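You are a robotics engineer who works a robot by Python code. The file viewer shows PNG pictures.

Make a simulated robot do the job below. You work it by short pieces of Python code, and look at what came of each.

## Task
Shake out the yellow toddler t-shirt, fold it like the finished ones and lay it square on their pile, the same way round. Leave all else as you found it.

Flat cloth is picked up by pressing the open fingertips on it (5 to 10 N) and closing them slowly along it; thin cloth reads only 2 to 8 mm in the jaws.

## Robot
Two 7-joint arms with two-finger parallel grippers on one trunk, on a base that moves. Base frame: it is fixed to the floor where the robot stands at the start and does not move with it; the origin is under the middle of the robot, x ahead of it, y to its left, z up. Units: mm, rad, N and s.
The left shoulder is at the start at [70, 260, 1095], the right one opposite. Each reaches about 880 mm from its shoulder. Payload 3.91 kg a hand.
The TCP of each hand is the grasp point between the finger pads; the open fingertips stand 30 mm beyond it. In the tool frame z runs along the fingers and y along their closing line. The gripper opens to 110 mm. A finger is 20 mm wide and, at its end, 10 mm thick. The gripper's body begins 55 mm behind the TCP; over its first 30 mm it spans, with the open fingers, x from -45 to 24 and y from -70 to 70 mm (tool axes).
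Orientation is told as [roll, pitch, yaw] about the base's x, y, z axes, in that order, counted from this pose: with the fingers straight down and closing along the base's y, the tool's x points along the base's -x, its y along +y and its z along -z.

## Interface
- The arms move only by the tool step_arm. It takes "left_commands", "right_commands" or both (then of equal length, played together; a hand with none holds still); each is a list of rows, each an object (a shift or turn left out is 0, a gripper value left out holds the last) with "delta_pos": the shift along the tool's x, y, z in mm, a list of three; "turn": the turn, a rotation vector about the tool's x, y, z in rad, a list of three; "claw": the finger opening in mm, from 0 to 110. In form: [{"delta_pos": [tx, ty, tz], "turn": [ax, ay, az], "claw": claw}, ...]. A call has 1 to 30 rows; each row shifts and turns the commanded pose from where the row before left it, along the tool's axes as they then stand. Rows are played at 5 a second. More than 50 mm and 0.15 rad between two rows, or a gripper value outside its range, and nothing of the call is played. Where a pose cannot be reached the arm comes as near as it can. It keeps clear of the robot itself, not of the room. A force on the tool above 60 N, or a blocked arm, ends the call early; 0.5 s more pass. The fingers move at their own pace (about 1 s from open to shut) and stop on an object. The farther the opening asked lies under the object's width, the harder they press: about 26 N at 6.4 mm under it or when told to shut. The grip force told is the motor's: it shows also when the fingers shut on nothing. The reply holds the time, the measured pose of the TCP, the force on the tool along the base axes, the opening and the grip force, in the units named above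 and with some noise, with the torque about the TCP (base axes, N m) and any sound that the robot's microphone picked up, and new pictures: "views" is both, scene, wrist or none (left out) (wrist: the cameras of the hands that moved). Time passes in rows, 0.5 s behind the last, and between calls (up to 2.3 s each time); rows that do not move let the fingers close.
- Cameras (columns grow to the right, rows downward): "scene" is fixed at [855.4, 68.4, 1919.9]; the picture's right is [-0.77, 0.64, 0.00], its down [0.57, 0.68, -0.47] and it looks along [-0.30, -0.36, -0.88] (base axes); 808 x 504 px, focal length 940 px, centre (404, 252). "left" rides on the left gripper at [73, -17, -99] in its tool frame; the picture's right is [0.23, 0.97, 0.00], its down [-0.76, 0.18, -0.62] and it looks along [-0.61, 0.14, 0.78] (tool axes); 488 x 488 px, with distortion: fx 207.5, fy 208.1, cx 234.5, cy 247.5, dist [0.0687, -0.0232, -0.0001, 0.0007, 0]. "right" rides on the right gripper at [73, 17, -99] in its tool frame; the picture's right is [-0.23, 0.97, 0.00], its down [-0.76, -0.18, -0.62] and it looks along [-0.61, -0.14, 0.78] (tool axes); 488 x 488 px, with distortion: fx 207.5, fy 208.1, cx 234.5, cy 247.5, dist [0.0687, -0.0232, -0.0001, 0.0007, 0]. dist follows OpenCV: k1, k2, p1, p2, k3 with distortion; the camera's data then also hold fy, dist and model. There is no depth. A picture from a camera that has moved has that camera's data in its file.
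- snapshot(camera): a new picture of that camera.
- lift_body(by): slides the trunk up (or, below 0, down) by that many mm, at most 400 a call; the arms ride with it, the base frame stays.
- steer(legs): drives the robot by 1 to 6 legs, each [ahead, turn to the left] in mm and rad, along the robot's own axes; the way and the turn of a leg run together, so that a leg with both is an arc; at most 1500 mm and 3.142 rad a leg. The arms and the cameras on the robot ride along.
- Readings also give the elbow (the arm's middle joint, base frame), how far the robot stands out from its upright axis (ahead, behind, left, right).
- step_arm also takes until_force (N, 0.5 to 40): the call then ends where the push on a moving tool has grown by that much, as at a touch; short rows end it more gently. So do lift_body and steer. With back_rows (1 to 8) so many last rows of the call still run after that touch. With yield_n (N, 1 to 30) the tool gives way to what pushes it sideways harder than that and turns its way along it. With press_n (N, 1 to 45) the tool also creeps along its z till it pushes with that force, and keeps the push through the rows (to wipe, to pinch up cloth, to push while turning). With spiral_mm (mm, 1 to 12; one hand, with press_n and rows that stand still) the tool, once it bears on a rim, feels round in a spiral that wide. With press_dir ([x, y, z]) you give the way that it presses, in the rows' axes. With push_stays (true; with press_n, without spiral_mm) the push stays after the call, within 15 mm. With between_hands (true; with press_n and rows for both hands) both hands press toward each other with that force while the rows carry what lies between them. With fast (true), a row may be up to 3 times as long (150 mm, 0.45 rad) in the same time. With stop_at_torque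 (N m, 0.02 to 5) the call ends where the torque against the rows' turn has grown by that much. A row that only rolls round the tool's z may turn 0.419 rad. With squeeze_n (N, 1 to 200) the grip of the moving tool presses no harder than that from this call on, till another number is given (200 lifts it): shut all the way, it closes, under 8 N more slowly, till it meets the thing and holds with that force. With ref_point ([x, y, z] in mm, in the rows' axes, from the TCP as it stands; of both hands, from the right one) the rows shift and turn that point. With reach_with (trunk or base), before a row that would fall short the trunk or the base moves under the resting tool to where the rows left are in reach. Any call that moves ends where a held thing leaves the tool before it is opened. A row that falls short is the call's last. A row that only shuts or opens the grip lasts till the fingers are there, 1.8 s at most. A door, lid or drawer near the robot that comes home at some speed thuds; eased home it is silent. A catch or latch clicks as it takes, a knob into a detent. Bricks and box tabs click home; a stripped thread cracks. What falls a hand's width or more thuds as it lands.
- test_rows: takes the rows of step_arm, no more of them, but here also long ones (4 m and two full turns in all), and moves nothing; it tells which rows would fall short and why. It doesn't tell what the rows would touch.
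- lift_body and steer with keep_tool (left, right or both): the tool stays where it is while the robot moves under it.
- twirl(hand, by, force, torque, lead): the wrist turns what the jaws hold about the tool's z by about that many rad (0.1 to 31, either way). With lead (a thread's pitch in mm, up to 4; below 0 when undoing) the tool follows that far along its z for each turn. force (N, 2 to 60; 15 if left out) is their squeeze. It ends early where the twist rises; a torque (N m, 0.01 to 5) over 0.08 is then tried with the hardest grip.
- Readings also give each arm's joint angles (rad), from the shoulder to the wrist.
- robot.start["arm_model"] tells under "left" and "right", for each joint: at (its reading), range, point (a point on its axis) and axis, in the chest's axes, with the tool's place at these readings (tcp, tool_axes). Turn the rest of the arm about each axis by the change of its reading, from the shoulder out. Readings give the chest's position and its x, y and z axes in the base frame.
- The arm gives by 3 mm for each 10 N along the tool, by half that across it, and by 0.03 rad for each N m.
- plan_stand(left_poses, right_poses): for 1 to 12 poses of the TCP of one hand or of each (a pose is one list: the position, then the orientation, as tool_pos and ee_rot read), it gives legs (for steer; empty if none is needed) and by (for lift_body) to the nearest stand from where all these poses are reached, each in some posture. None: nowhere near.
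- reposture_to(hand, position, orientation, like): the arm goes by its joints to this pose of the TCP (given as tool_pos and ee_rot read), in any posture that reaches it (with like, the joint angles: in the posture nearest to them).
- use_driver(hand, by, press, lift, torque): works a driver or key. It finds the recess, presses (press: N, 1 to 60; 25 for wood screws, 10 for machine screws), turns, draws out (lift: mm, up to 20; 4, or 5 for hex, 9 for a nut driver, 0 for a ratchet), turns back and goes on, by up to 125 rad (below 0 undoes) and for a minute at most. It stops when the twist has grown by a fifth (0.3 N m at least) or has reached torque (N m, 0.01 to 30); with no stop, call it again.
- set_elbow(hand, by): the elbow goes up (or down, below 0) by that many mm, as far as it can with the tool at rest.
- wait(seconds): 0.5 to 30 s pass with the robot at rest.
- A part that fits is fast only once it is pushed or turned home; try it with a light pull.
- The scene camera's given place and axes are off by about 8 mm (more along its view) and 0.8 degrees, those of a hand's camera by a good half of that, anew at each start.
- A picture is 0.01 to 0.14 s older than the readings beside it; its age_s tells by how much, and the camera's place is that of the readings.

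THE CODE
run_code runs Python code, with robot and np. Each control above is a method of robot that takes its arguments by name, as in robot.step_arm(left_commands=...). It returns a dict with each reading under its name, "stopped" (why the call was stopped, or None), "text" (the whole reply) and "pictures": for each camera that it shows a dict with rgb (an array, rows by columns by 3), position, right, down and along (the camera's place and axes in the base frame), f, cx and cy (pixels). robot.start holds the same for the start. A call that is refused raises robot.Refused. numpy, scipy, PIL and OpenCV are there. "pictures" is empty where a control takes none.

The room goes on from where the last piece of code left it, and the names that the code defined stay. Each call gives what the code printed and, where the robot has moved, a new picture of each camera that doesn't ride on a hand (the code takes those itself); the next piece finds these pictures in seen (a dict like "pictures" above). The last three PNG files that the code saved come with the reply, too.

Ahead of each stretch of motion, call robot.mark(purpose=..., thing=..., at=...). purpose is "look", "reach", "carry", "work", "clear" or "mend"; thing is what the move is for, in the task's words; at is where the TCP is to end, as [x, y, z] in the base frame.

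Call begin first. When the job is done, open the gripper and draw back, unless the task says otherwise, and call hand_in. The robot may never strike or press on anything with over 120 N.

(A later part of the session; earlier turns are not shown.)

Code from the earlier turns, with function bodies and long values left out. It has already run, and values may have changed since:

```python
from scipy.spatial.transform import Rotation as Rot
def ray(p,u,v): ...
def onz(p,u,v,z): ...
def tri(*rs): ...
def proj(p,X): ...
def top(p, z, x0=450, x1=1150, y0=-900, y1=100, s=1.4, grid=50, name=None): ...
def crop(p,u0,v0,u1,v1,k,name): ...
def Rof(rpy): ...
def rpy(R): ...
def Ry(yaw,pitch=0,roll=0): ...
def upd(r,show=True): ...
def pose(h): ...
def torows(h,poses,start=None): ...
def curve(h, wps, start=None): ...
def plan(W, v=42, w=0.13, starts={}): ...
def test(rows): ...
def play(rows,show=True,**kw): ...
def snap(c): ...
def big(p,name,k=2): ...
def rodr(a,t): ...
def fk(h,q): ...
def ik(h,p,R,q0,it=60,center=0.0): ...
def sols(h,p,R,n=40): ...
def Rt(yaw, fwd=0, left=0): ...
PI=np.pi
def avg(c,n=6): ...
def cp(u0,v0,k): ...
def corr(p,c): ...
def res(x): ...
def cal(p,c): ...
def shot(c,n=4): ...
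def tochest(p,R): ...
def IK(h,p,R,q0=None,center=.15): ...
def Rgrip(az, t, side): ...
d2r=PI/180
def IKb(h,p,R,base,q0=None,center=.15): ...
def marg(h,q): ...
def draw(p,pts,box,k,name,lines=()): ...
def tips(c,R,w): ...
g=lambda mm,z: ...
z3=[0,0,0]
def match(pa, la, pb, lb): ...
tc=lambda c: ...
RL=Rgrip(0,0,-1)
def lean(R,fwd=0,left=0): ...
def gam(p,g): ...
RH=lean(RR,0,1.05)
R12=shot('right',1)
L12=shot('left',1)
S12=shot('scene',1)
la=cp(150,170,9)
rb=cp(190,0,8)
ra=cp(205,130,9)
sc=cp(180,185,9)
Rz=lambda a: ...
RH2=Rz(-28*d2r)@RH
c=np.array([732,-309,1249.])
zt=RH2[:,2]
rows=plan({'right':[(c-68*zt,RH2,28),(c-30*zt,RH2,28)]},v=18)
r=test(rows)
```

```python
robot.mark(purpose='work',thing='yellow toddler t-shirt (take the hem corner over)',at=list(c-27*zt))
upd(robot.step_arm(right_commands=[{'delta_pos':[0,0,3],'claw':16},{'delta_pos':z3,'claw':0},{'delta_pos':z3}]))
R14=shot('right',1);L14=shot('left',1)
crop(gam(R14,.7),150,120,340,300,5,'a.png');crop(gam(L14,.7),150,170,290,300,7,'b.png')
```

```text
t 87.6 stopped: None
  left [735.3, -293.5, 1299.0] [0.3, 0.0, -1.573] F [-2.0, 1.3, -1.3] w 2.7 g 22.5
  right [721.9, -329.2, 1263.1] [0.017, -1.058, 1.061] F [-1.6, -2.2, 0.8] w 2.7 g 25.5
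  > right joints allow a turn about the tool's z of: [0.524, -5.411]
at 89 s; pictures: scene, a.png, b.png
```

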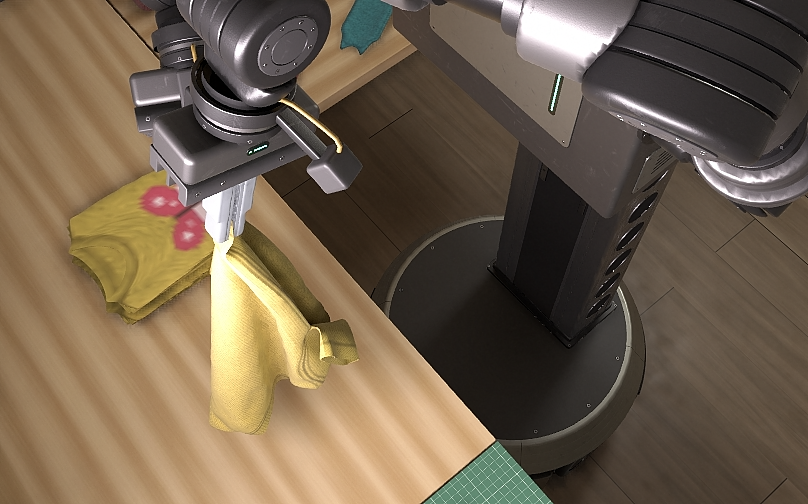

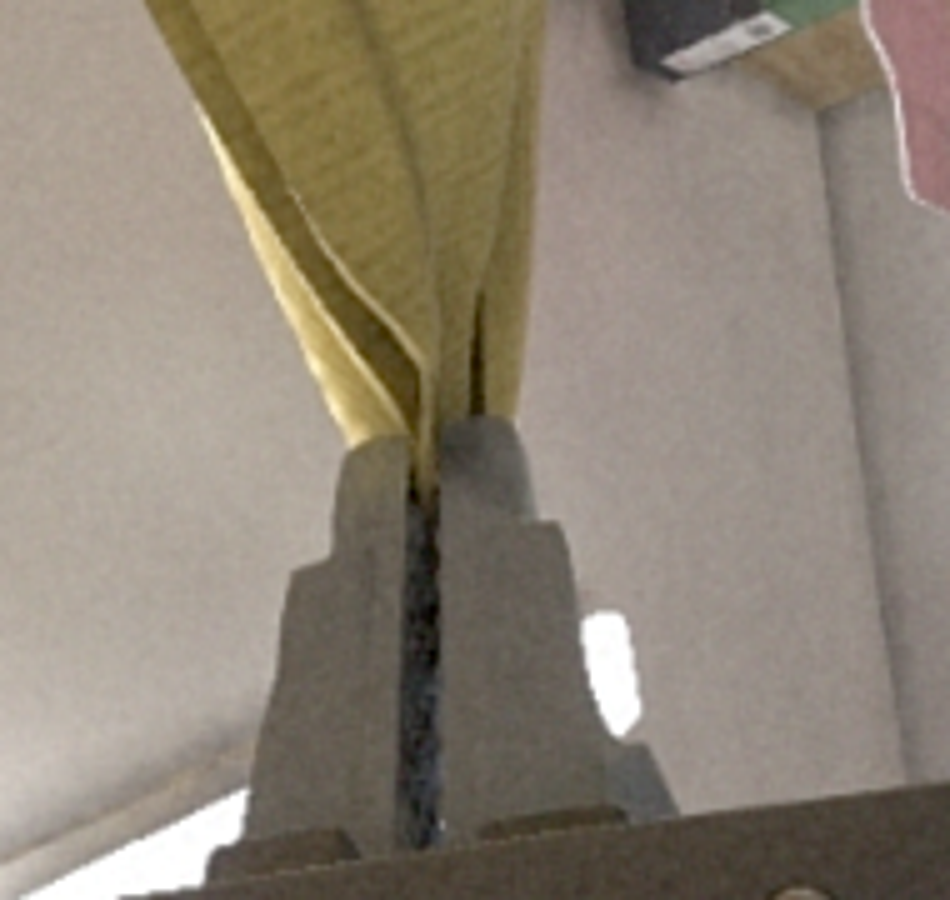

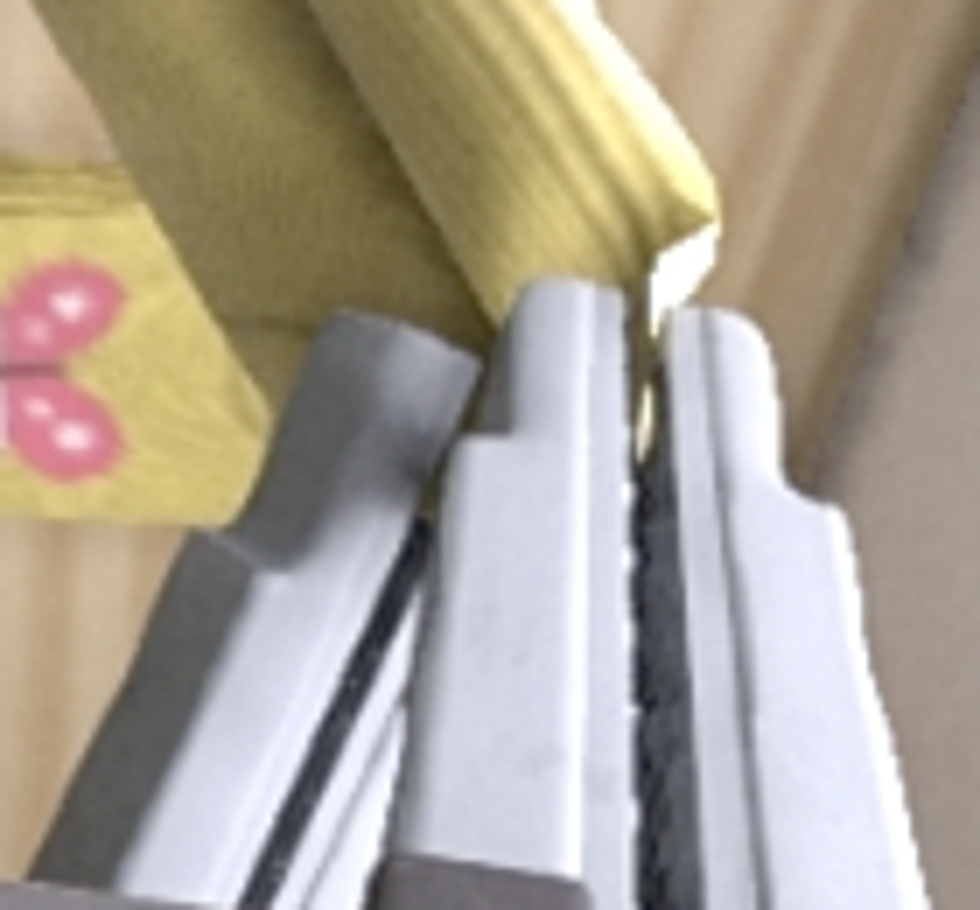

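```python
pl,Rl=pose('left');pr,Rr_=pose('right')
LH=lean(RL,0,-1.05)
WL=[(pl+[0,30,22],Rl,40),([735,-190,1310],lean(RL,.2,-.3),40),([735,-165,1220],lean(RL,.1,-.7),40),([735,-190,1130],LH,40)]
WR=[(pr,Rr_),([725,-375,1275],lean(Ry(2.0),.15,.55)),([735,-400,1285],lean(Ry(3.35),.3,.15)),([735,-410,1285],lean(RL,.3,0))]
rows=plan({'left':WL,'right':WR},v=36,w=.135)
r=test(rows)
```

```text
30 rows; every row is in reach
at 92 s; pictures: scene
```

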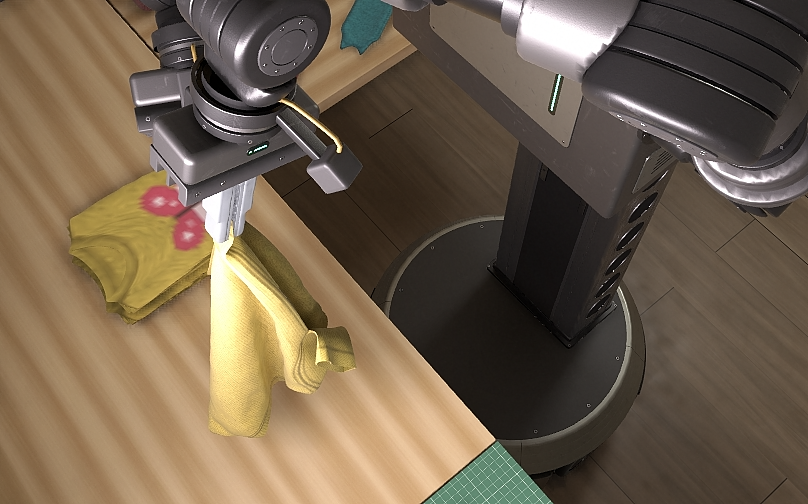

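```python
robot.mark(purpose='clear',thing='yellow toddler t-shirt (left hand lets go)',at=list(pl))
upd(robot.step_arm(left_commands=[{'delta_pos':z3,'claw':18}]),False)
robot.mark(purpose='reach',thing='yellow toddler t-shirt (turn it round, reach for the loose hem corner)',at=[735,-190,1130])
rows['left'][0]['claw']=18
play(rows)
big(snap('left'),'l.png');big(snap('right'),'r.png')
```

```text
t 99.3 stopped: None
  left [734.8, -189.4, 1130.9] [-0.005, -1.052, -1.566] F [1.5, 1.2, -0.8] w 39.7 g 0.0
  right [734.4, -408.2, 1284.8] [0.3, -0.005, -1.566] F [-1.8, 0.0, -1.1] w 2.7 g 25.8
  > left joints allow a turn about the tool's z of: [4.363, -1.571]
  > right joints allow a turn about the tool's z of: [4.538, -1.745]
at 101 s; pictures: scene, l.png, r.png
```

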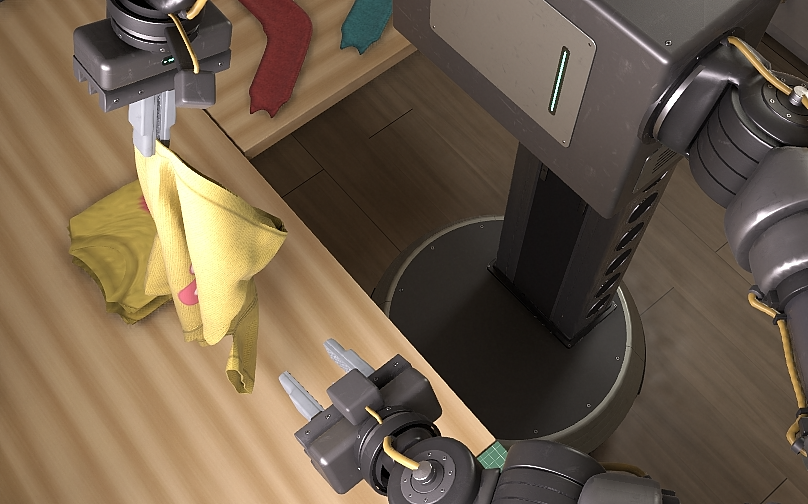

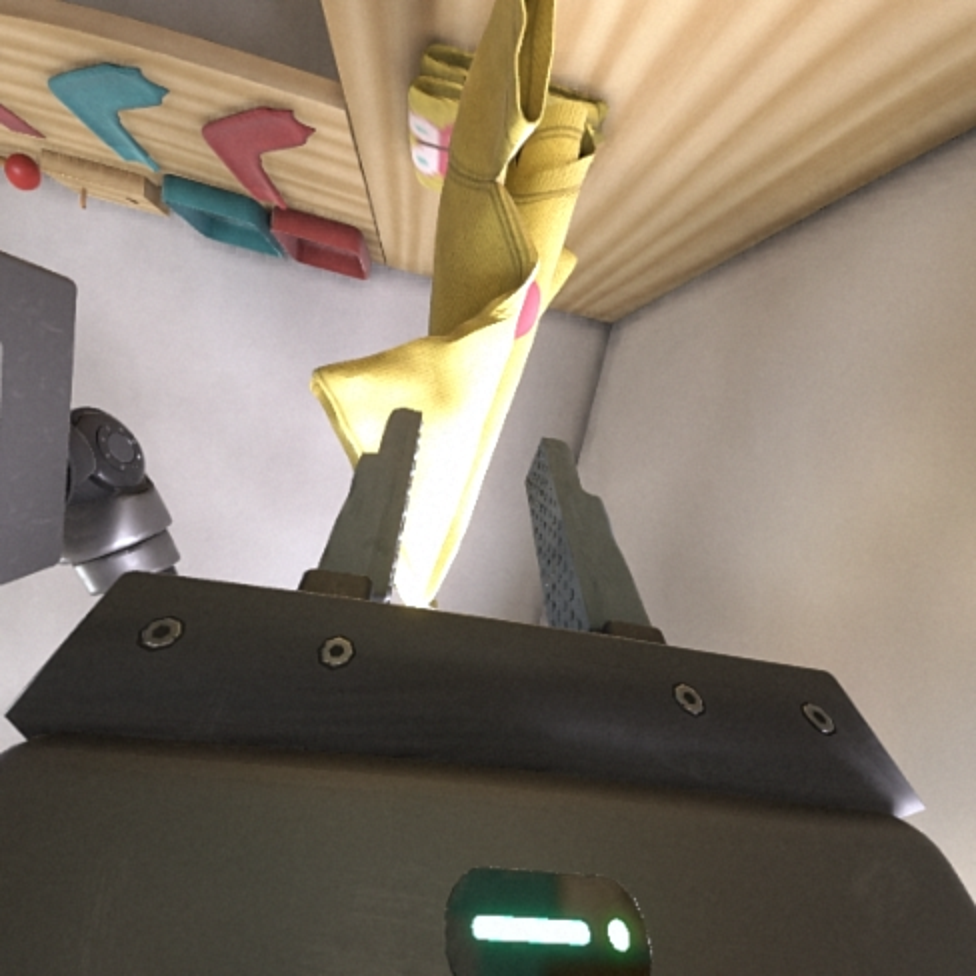

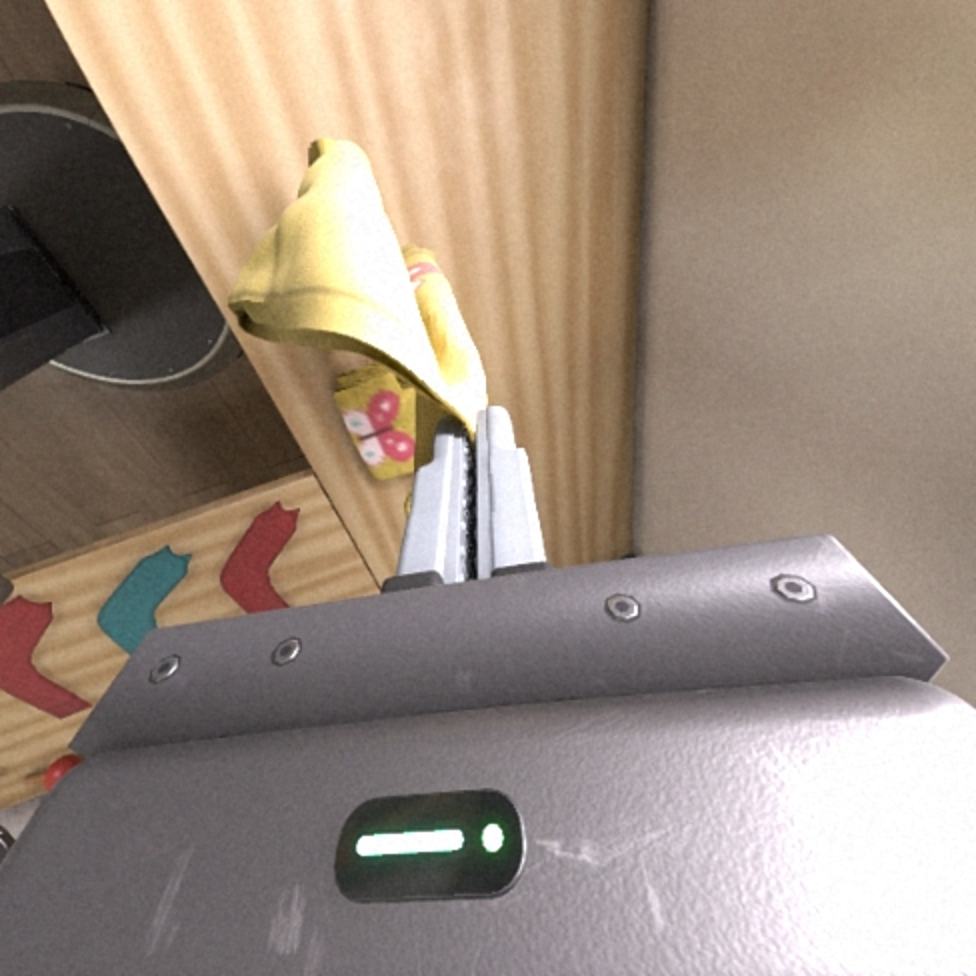

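```python
upd(robot.wait(seconds=3),False)
L15=shot('left',2);R15=shot('right',2);S15=shot('scene',2)
crop(gam(L15,1.8),135,120,285,310,6,'a.png');crop(gam(R15,1.3),100,55,270,235,6,'b.png');crop(S15,135,130,305,360,5,'c.png')
```

```text
at 108 s; pictures: scene, a.png, b.png, c.png
```

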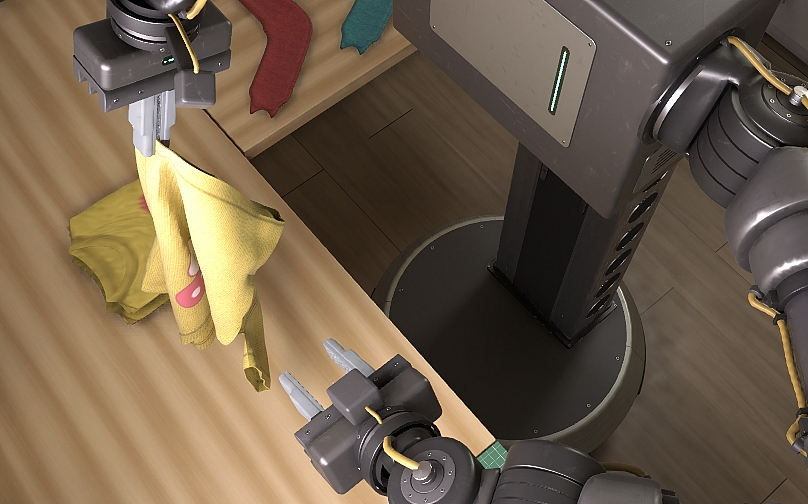

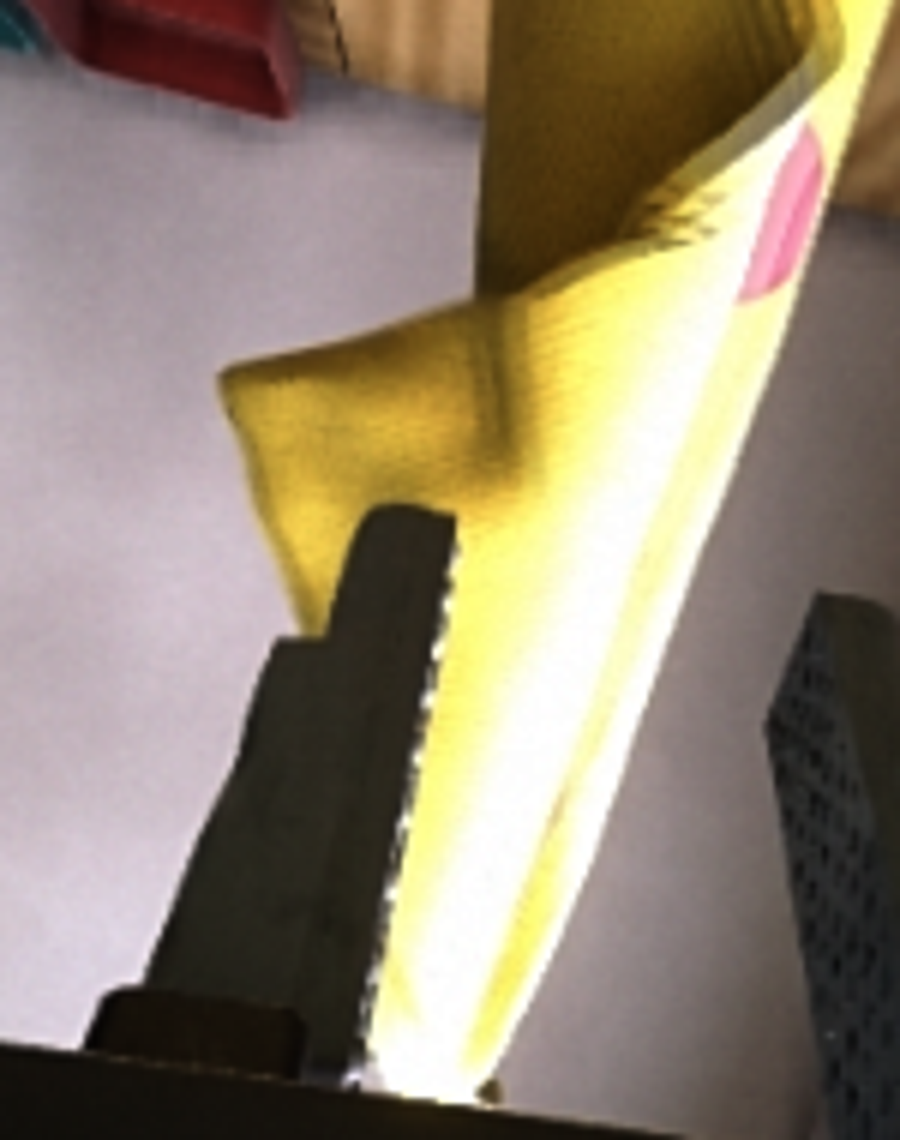

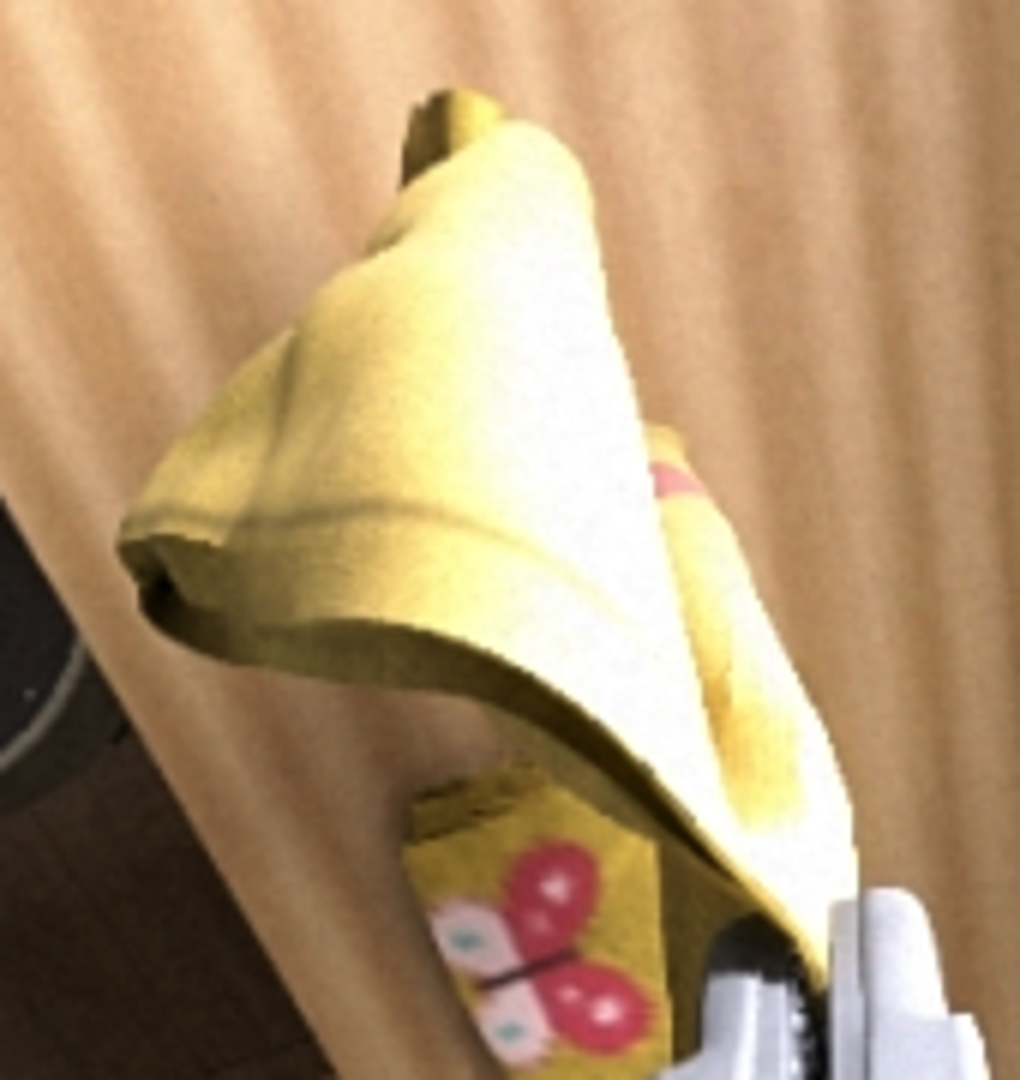

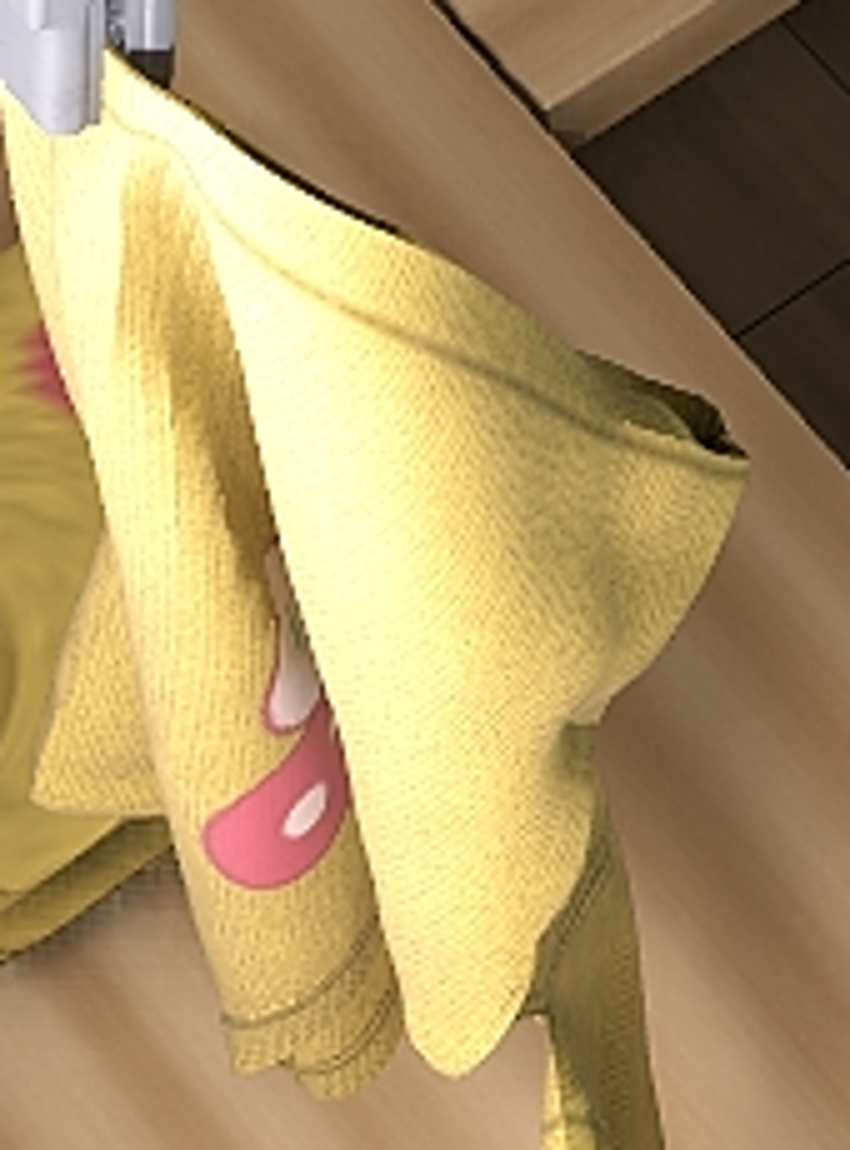

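```python
la=cp(135,120,6);rb=cp(100,55,6);sc=cp(135,130,5)
print('B',tri(ray(L15,*la(218,375)),ray(R15,*rb(117,548)),ray(S15,*sc(748,462))))
print('hem');match(L15,[la(*p) for p in[(235,440),(260,520),(300,630)]],R15,[rb(*p) for p in[(117,548),(160,538),(225,555),(230,600),(260,625),(350,620),(450,640),(600,725),(750,890)]])
print('side');match(L15,[la(*p) for p in[(280,358),(380,332),(470,305)]],S15,[sc(*p) for p in[(748,462),(720,550),(670,635),(600,720)]])
print('back hem');match(S15,[sc(*p) for p in[(722,410),(700,392),(580,350)]],R15,[rb(*p) for p in[(117,548),(140,610),(180,645),(260,670),(400,690),(520,715)]])
def track(n=6):
    for i in range(n):
        p=snap('scene'); im=p['rgb'][190:260,240:320].astype(int); m=(im[...,0]-im[...,2]>70)&(im[...,1]>.8*im[...,0]); ys,xs=np.nonzero(m); print(xs.max()+240,ys[xs.argmax()]+190,end=' | ')
track()
```

```text
B (array([ 657.81, -366.22, 1085.59]), [np.float64(1.8883199396545896), np.float64(1.428206473210741), np.float64(0.5178548065145643)])
hem
   [ 661.8 -365.1 1098.9] 0.1
   [ 669.8 -363.6 1115.1] 0.0
   [ 682.2 -364.4 1137.8] 0.0
side
   [ 669.6 -358.9 1080.2] 0.0
   [ 690.4 -351.1 1071.3] 0.0
   [ 708.  -349.7 1062. ] 0.1
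back hem
   [ 657.4 -376.9 1090.1] 1.0
   [ 661.5 -374.6 1106.1] 0.3
   [ 679.5 -384.6 1129.4] 0.0
282 222 | 282 222 | 282 222 | 282 222 | 282 222 | 283 223 |
at 108 s; pictures: none, as the robot has not moved
```

```python
pr,Rr_=pose('right'); tip=pr+30*Rr_[:,2]; Q=Rz(-60*d2r)
Rn=Q@Rr_; prn=tip-30*Rn[:,2]
Bn=tip+Q@(np.array([666,-371,1104])-tip); print(Bn)
LH2=Rz(42*d2r)@lean(RL,0,-1.14); pre=Bn-95*LH2[:,2]
robot.mark(purpose='reach',thing='yellow toddler t-shirt (loose hem corner)',at=list(pre))
pl,Rl=pose('left')
N=14; s=(1-np.cos(np.linspace(0,PI,N+1)[1:]))/2
dl=Rot.from_matrix(Rl.T@LH2).as_rotvec()
rows={'right':torows('right',[(tip-30*(Rz(-60*d2r*a)@Rr_)[:,2],Rz(-60*d2r*a)@Rr_) for a in s]),
      'left':torows('left',[(pl+(pre-pl)*a,Rl@Rot.from_rotvec(dl*a).as_matrix(),44) for a in s])}
r=test(rows)
if 'every row' in r['text']:
    play(rows); robot.wait(seconds=1.5)
```

```text
[ 737.39 -322.49 1104.  ]
14 rows; left hand would fall short: row 10, 11, 12, 13 (row 10: joint 4 at its end (1 is at the shoulder); short by 4.0 mm and 0.035 rad; the last pose is in reach with the trunk moved by -150.0 mm; with reach_with the robot looks for a place from which the rows are in reach)
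at 108 s; pictures: scene
```

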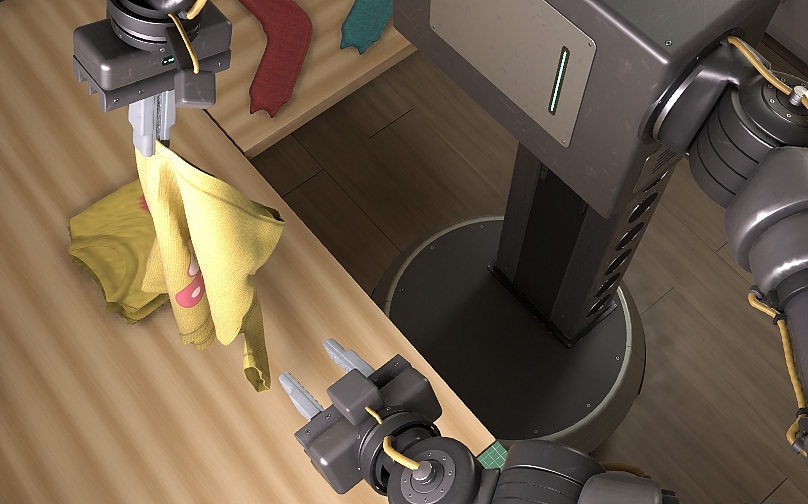

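```python
L16=shot('left',1);R16=shot('right',1);S16=shot('scene',1)
crop(gam(L16,1.3),120,80,340,310,4.5,'a.png');crop(gam(R16,1.3),100,55,270,235,6,'b.png');crop(S16,120,130,380,400,4,'c.png')
```

```text
at 108 s; pictures: a.png, b.png, c.png
```

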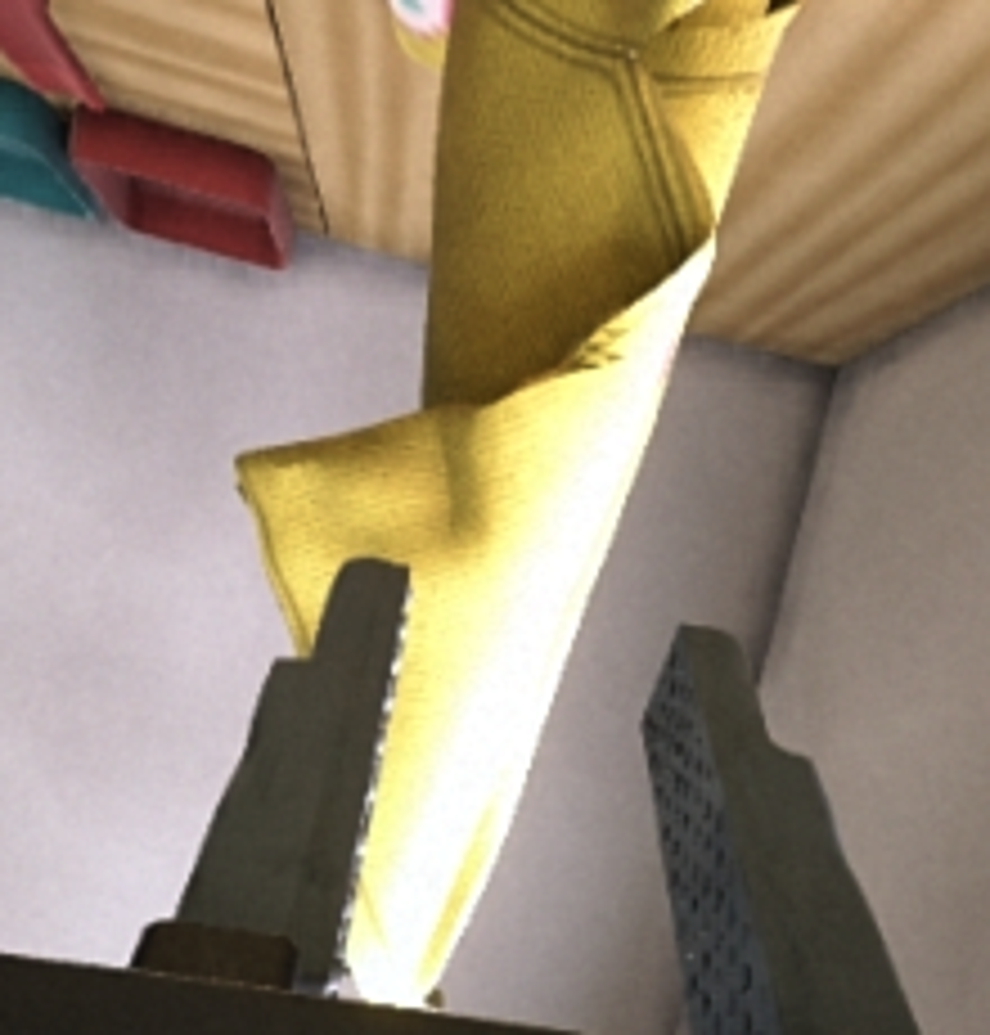

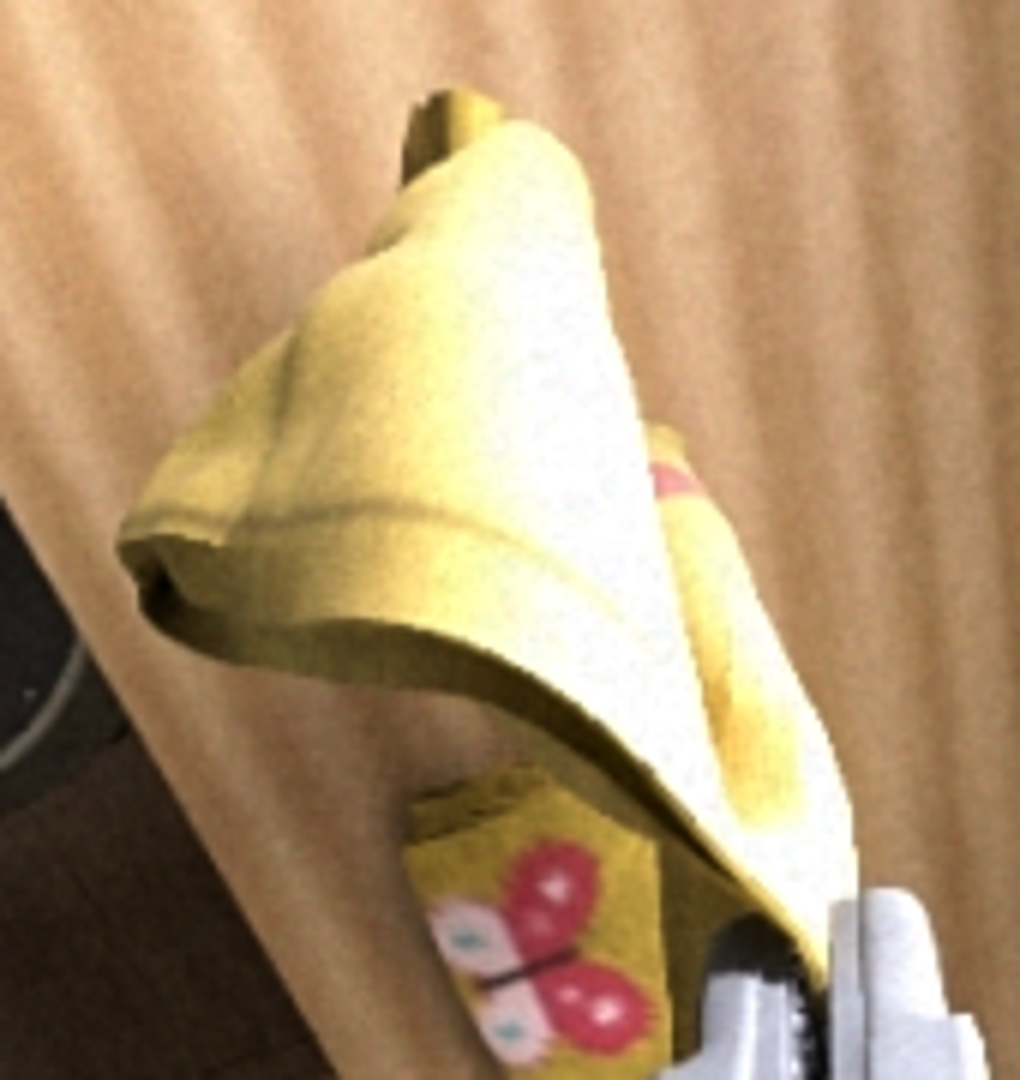

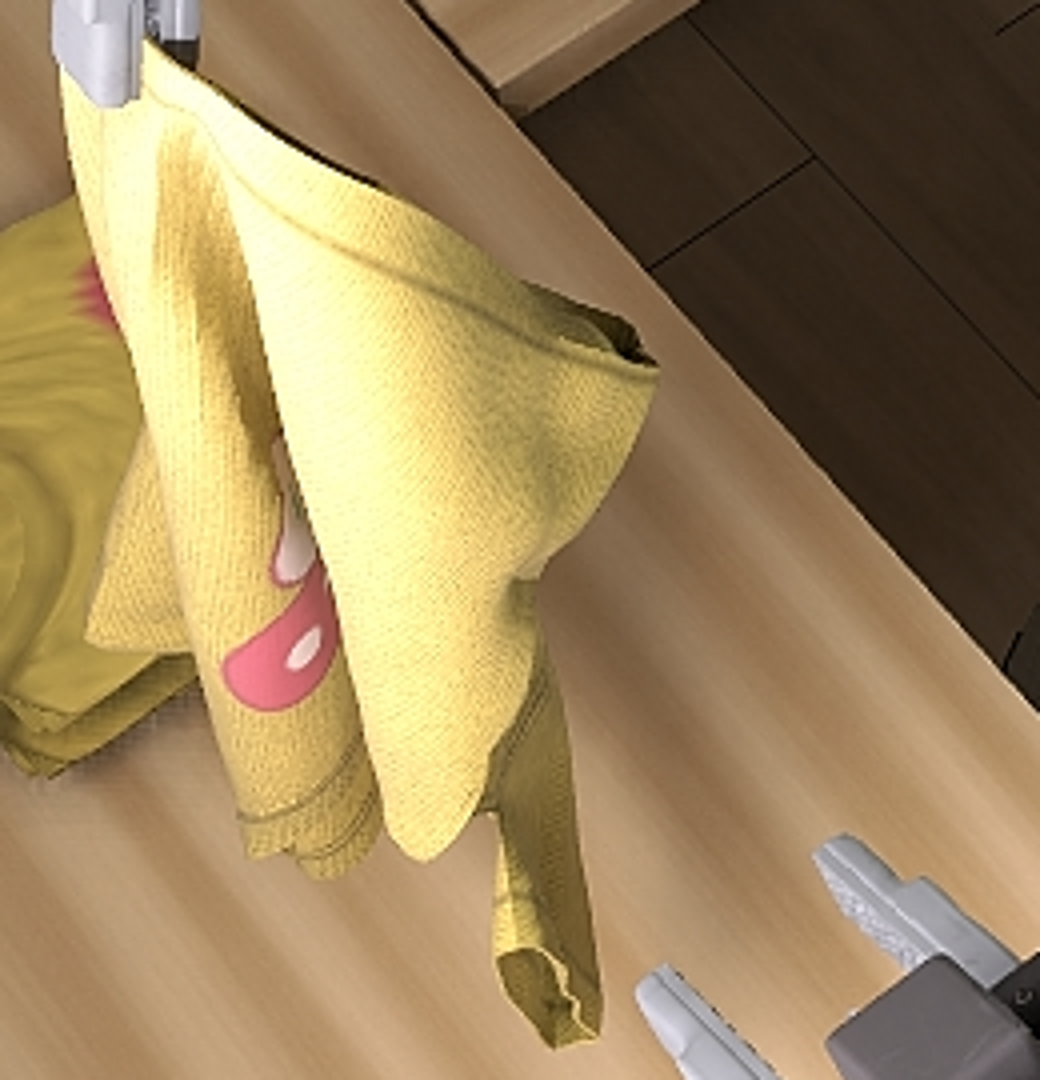

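```python
ang=-80*d2r; Q=Rz(ang)
Bn=tip+Q@(np.array([666,-371,1104])-tip); print(Bn)
LH2=Rz(22*d2r)@lean(RL,0,-1.14); pre=Bn-90*LH2[:,2]
robot.mark(purpose='reach',thing='yellow toddler t-shirt (loose hem corner)',at=list(pre))
N=17; s=(1-np.cos(np.linspace(0,PI,N+1)[1:]))/2
dl=Rot.from_matrix(Rl.T@LH2).as_rotvec()
rows={'right':torows('right',[(tip-30*(Rz(ang*a)@Rr_)[:,2],Rz(ang*a)@Rr_) for a in s]),
      'left':torows('left',[(pl+(pre-pl)*a,Rl@Rot.from_rotvec(dl*a).as_matrix(),44) for a in s])}
r=test(rows)
if 'every row' in r['text']:
    play(rows); robot.wait(seconds=1.5)
    L16=shot('left',1);R16=shot('right',1);S16=shot('scene',1)
    crop(gam(L16,1.3),120,80,340,310,4.5,'a.png');crop(gam(R16,1.3),100,55,270,235,6,'b.png');crop(S16,120,130,380,400,4,'c.png')
```

```text
[ 767.21 -325.52 1104.  ]
17 rows; every row is in reach
t 111.4 stopped: None
  left [737.1, -250.0, 1141.8] [0.007, -1.138, -1.196] F [1.0, 1.1, -0.7] w 43.5 g 0.0
  right [742.4, -400.1, 1284.9] [0.302, -0.004, -2.967] F [-0.4, 0.0, -0.8] w 2.7 g 26.2
  > left joints allow a turn about the tool's z of: [4.712, -1.222]
  > right joints allow a turn about the tool's z of: [3.491, -2.793]
at 113 s; pictures: scene, a.png, b.png, c.png
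```

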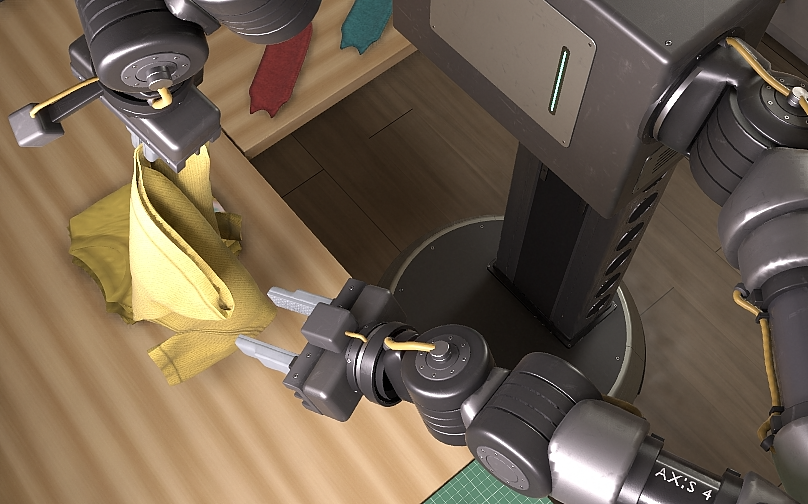

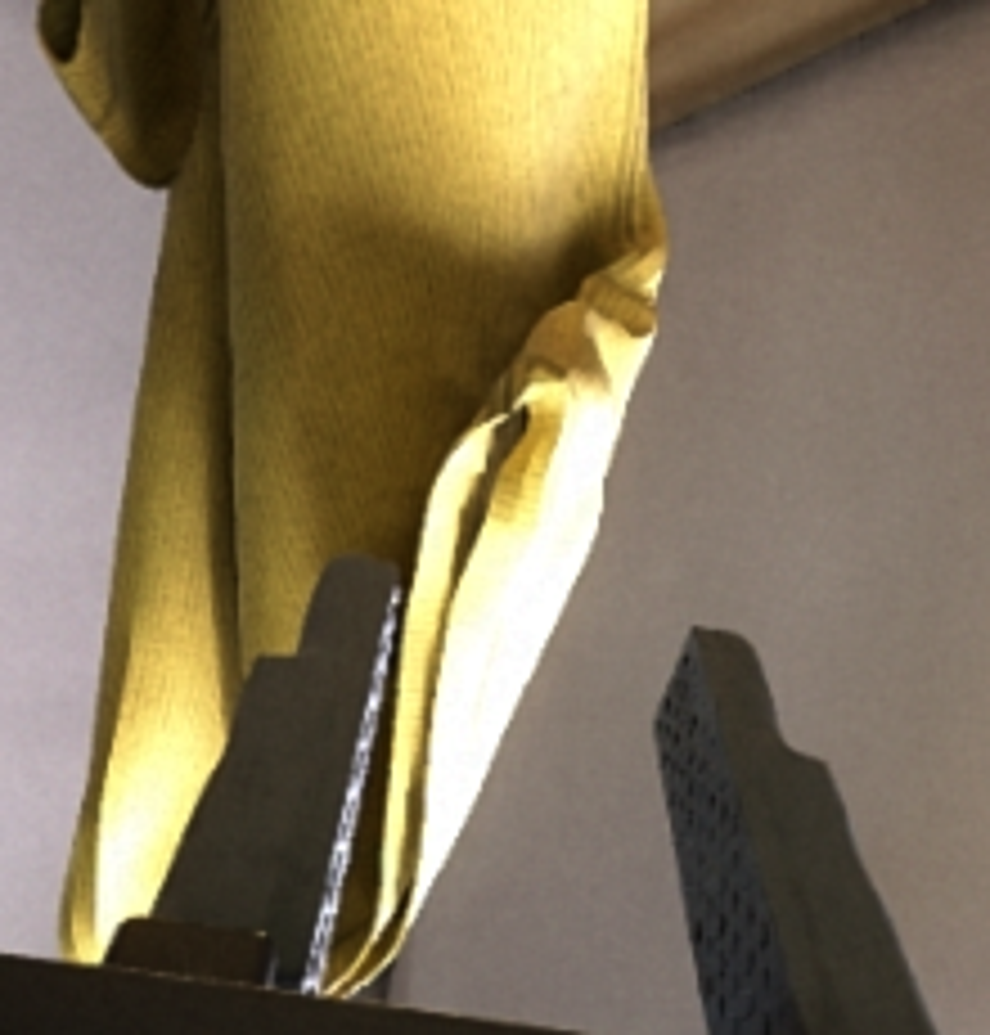

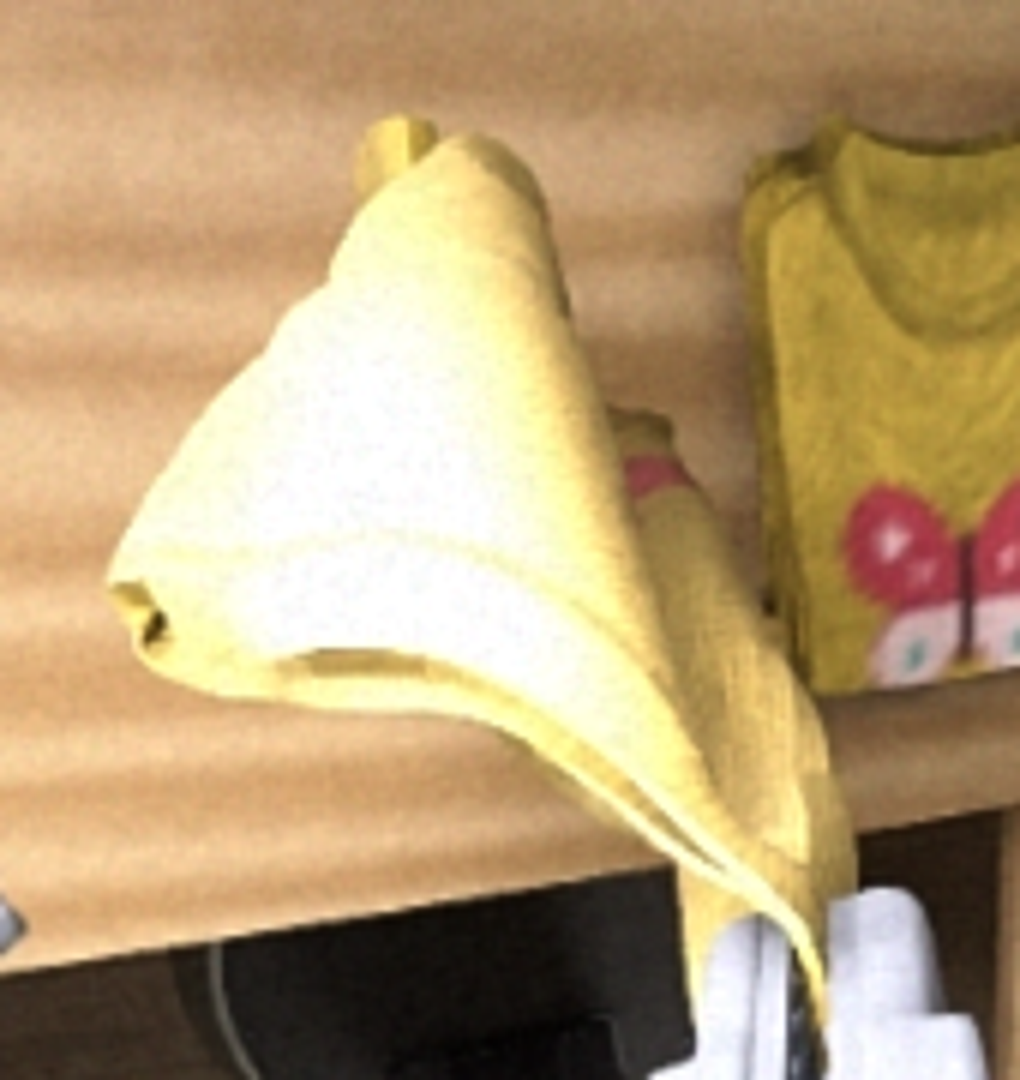

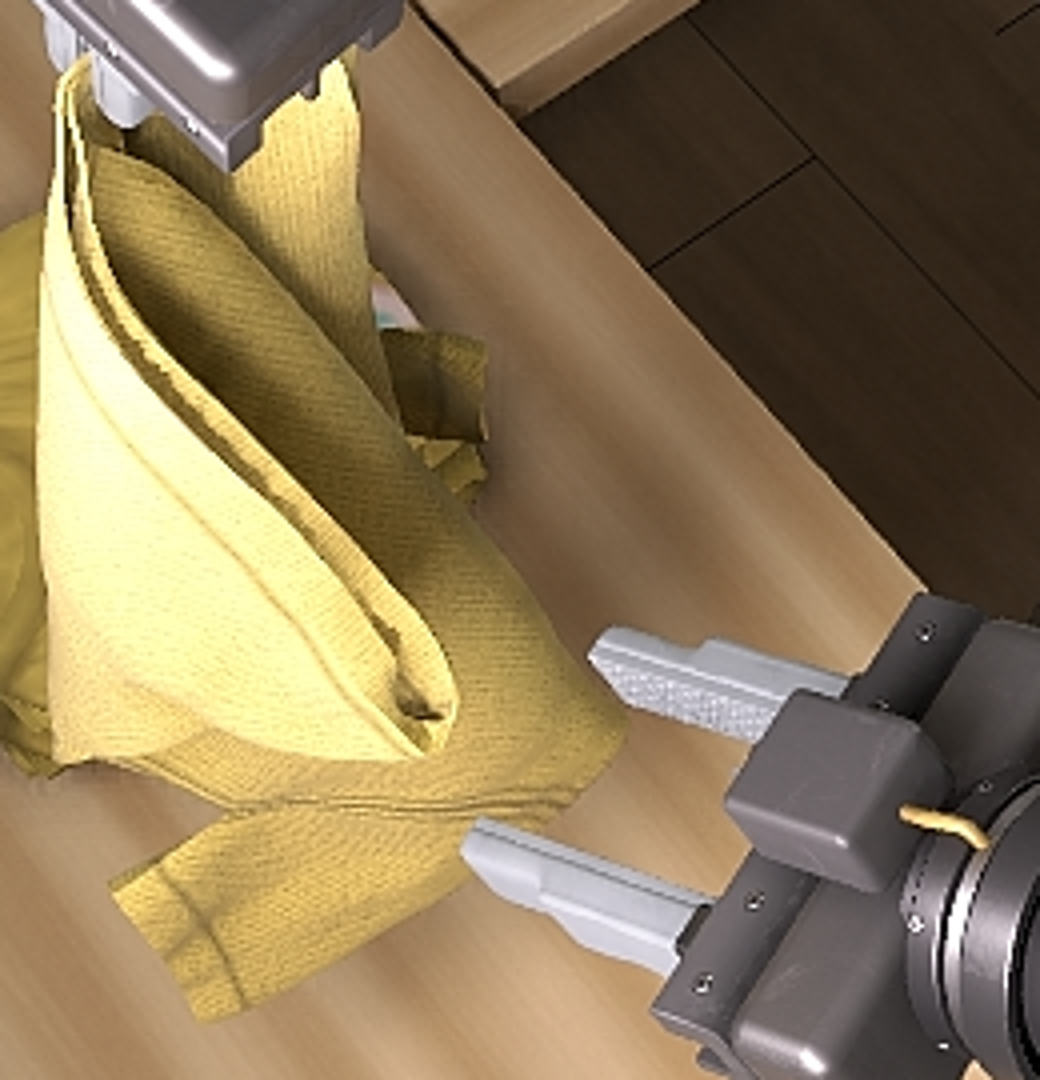

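```python
la=cp(120,80,4.5);rb=cp(100,55,6);sc=cp(120,130,4)
print('B',tri(ray(L16,*la(530,400)),ray(R16,*rb(110,585)),ray(S16,*sc(425,755))))
print('front hem');match(S16,[sc(*p) for p in[(398,715),(390,670),(360,625),(300,555),(220,465)]],L16,[la(*p) for p in[(530,410),(495,480),(470,540),(445,620),(432,740),(420,880),(380,960)]])
print('back hem');match(S16,[sc(*p) for p in[(456,705),(440,645),(400,590),(330,520),(250,440)]],L16,[la(*p) for p in[(520,410),(470,432),(435,480),(415,580),(397,700),(385,880),(350,970)]])
L17=shot('left',1);crop(gam(L17,1.3),120,80,340,310,4.5,'a.png')
```

```text
B (array([ 764.11, -315.65, 1088.39]), [np.float64(4.544015270484645), np.float64(2.540504702920249), np.float64(2.2369989453964316)])
front hem
   [ 764.8 -325.9 1090.1] 0.1
   [ 761.5 -329.6 1105.5] 0.0
   [ 761.9 -337.4 1118.8] 0.0
   [ 765.4 -349.6 1141.8] 0.0
   [ 772.1 -355.4 1187. ] 0.0
back hem
   [ 753.2 -316.8 1095. ] 0.1
   [ 748.5 -327.2 1105.9] 0.0
   [ 750.3 -335.2 1126.4] 0.0
   [ 756.  -348.4 1150. ] 0.0
   [ 763.  -358.6 1183.3] 0.0
at 113 s; pictures: a.png
```

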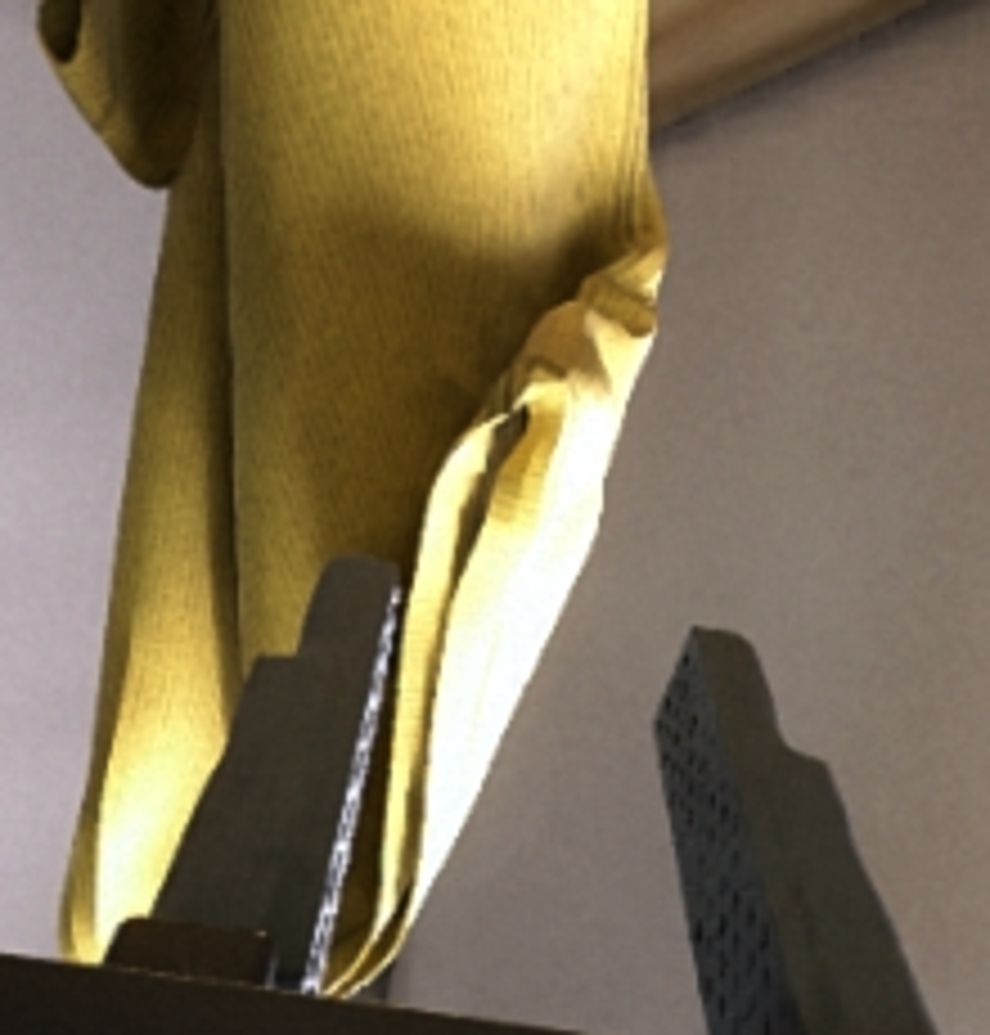

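```python
c=np.array([762,-346,1101.]);zt=LH2[:,2]
robot.mark(purpose='reach',thing='yellow toddler t-shirt (loose hem corner)',at=list(c-30*zt))
play(plan({'left':[(c-30*zt,LH2,44)]},v=16))
L17=shot('left',1);R17=shot('right',1);S17=shot('scene',1)
crop(gam(L17,1.3),120,80,340,310,4.5,'a.png');crop(gam(R17,1.3),70,55,270,235,5,'b.png');crop(S17,160,230,320,380,6,'c.png')
```

```text
t 114.8 stopped: None
  left [751.3, -321.0, 1113.3] [0.007, -1.138, -1.187] F [1.1, 1.1, -0.6] w 43.5 g 0.0
  right [742.4, -400.2, 1285.0] [0.302, -0.004, -2.965] F [-0.4, 0.0, -0.9] w 2.7 g 25.8
  > left joints allow a turn about the tool's z of: [4.712, -1.222]
at 116 s; pictures: scene, a.png, b.png, c.png
```

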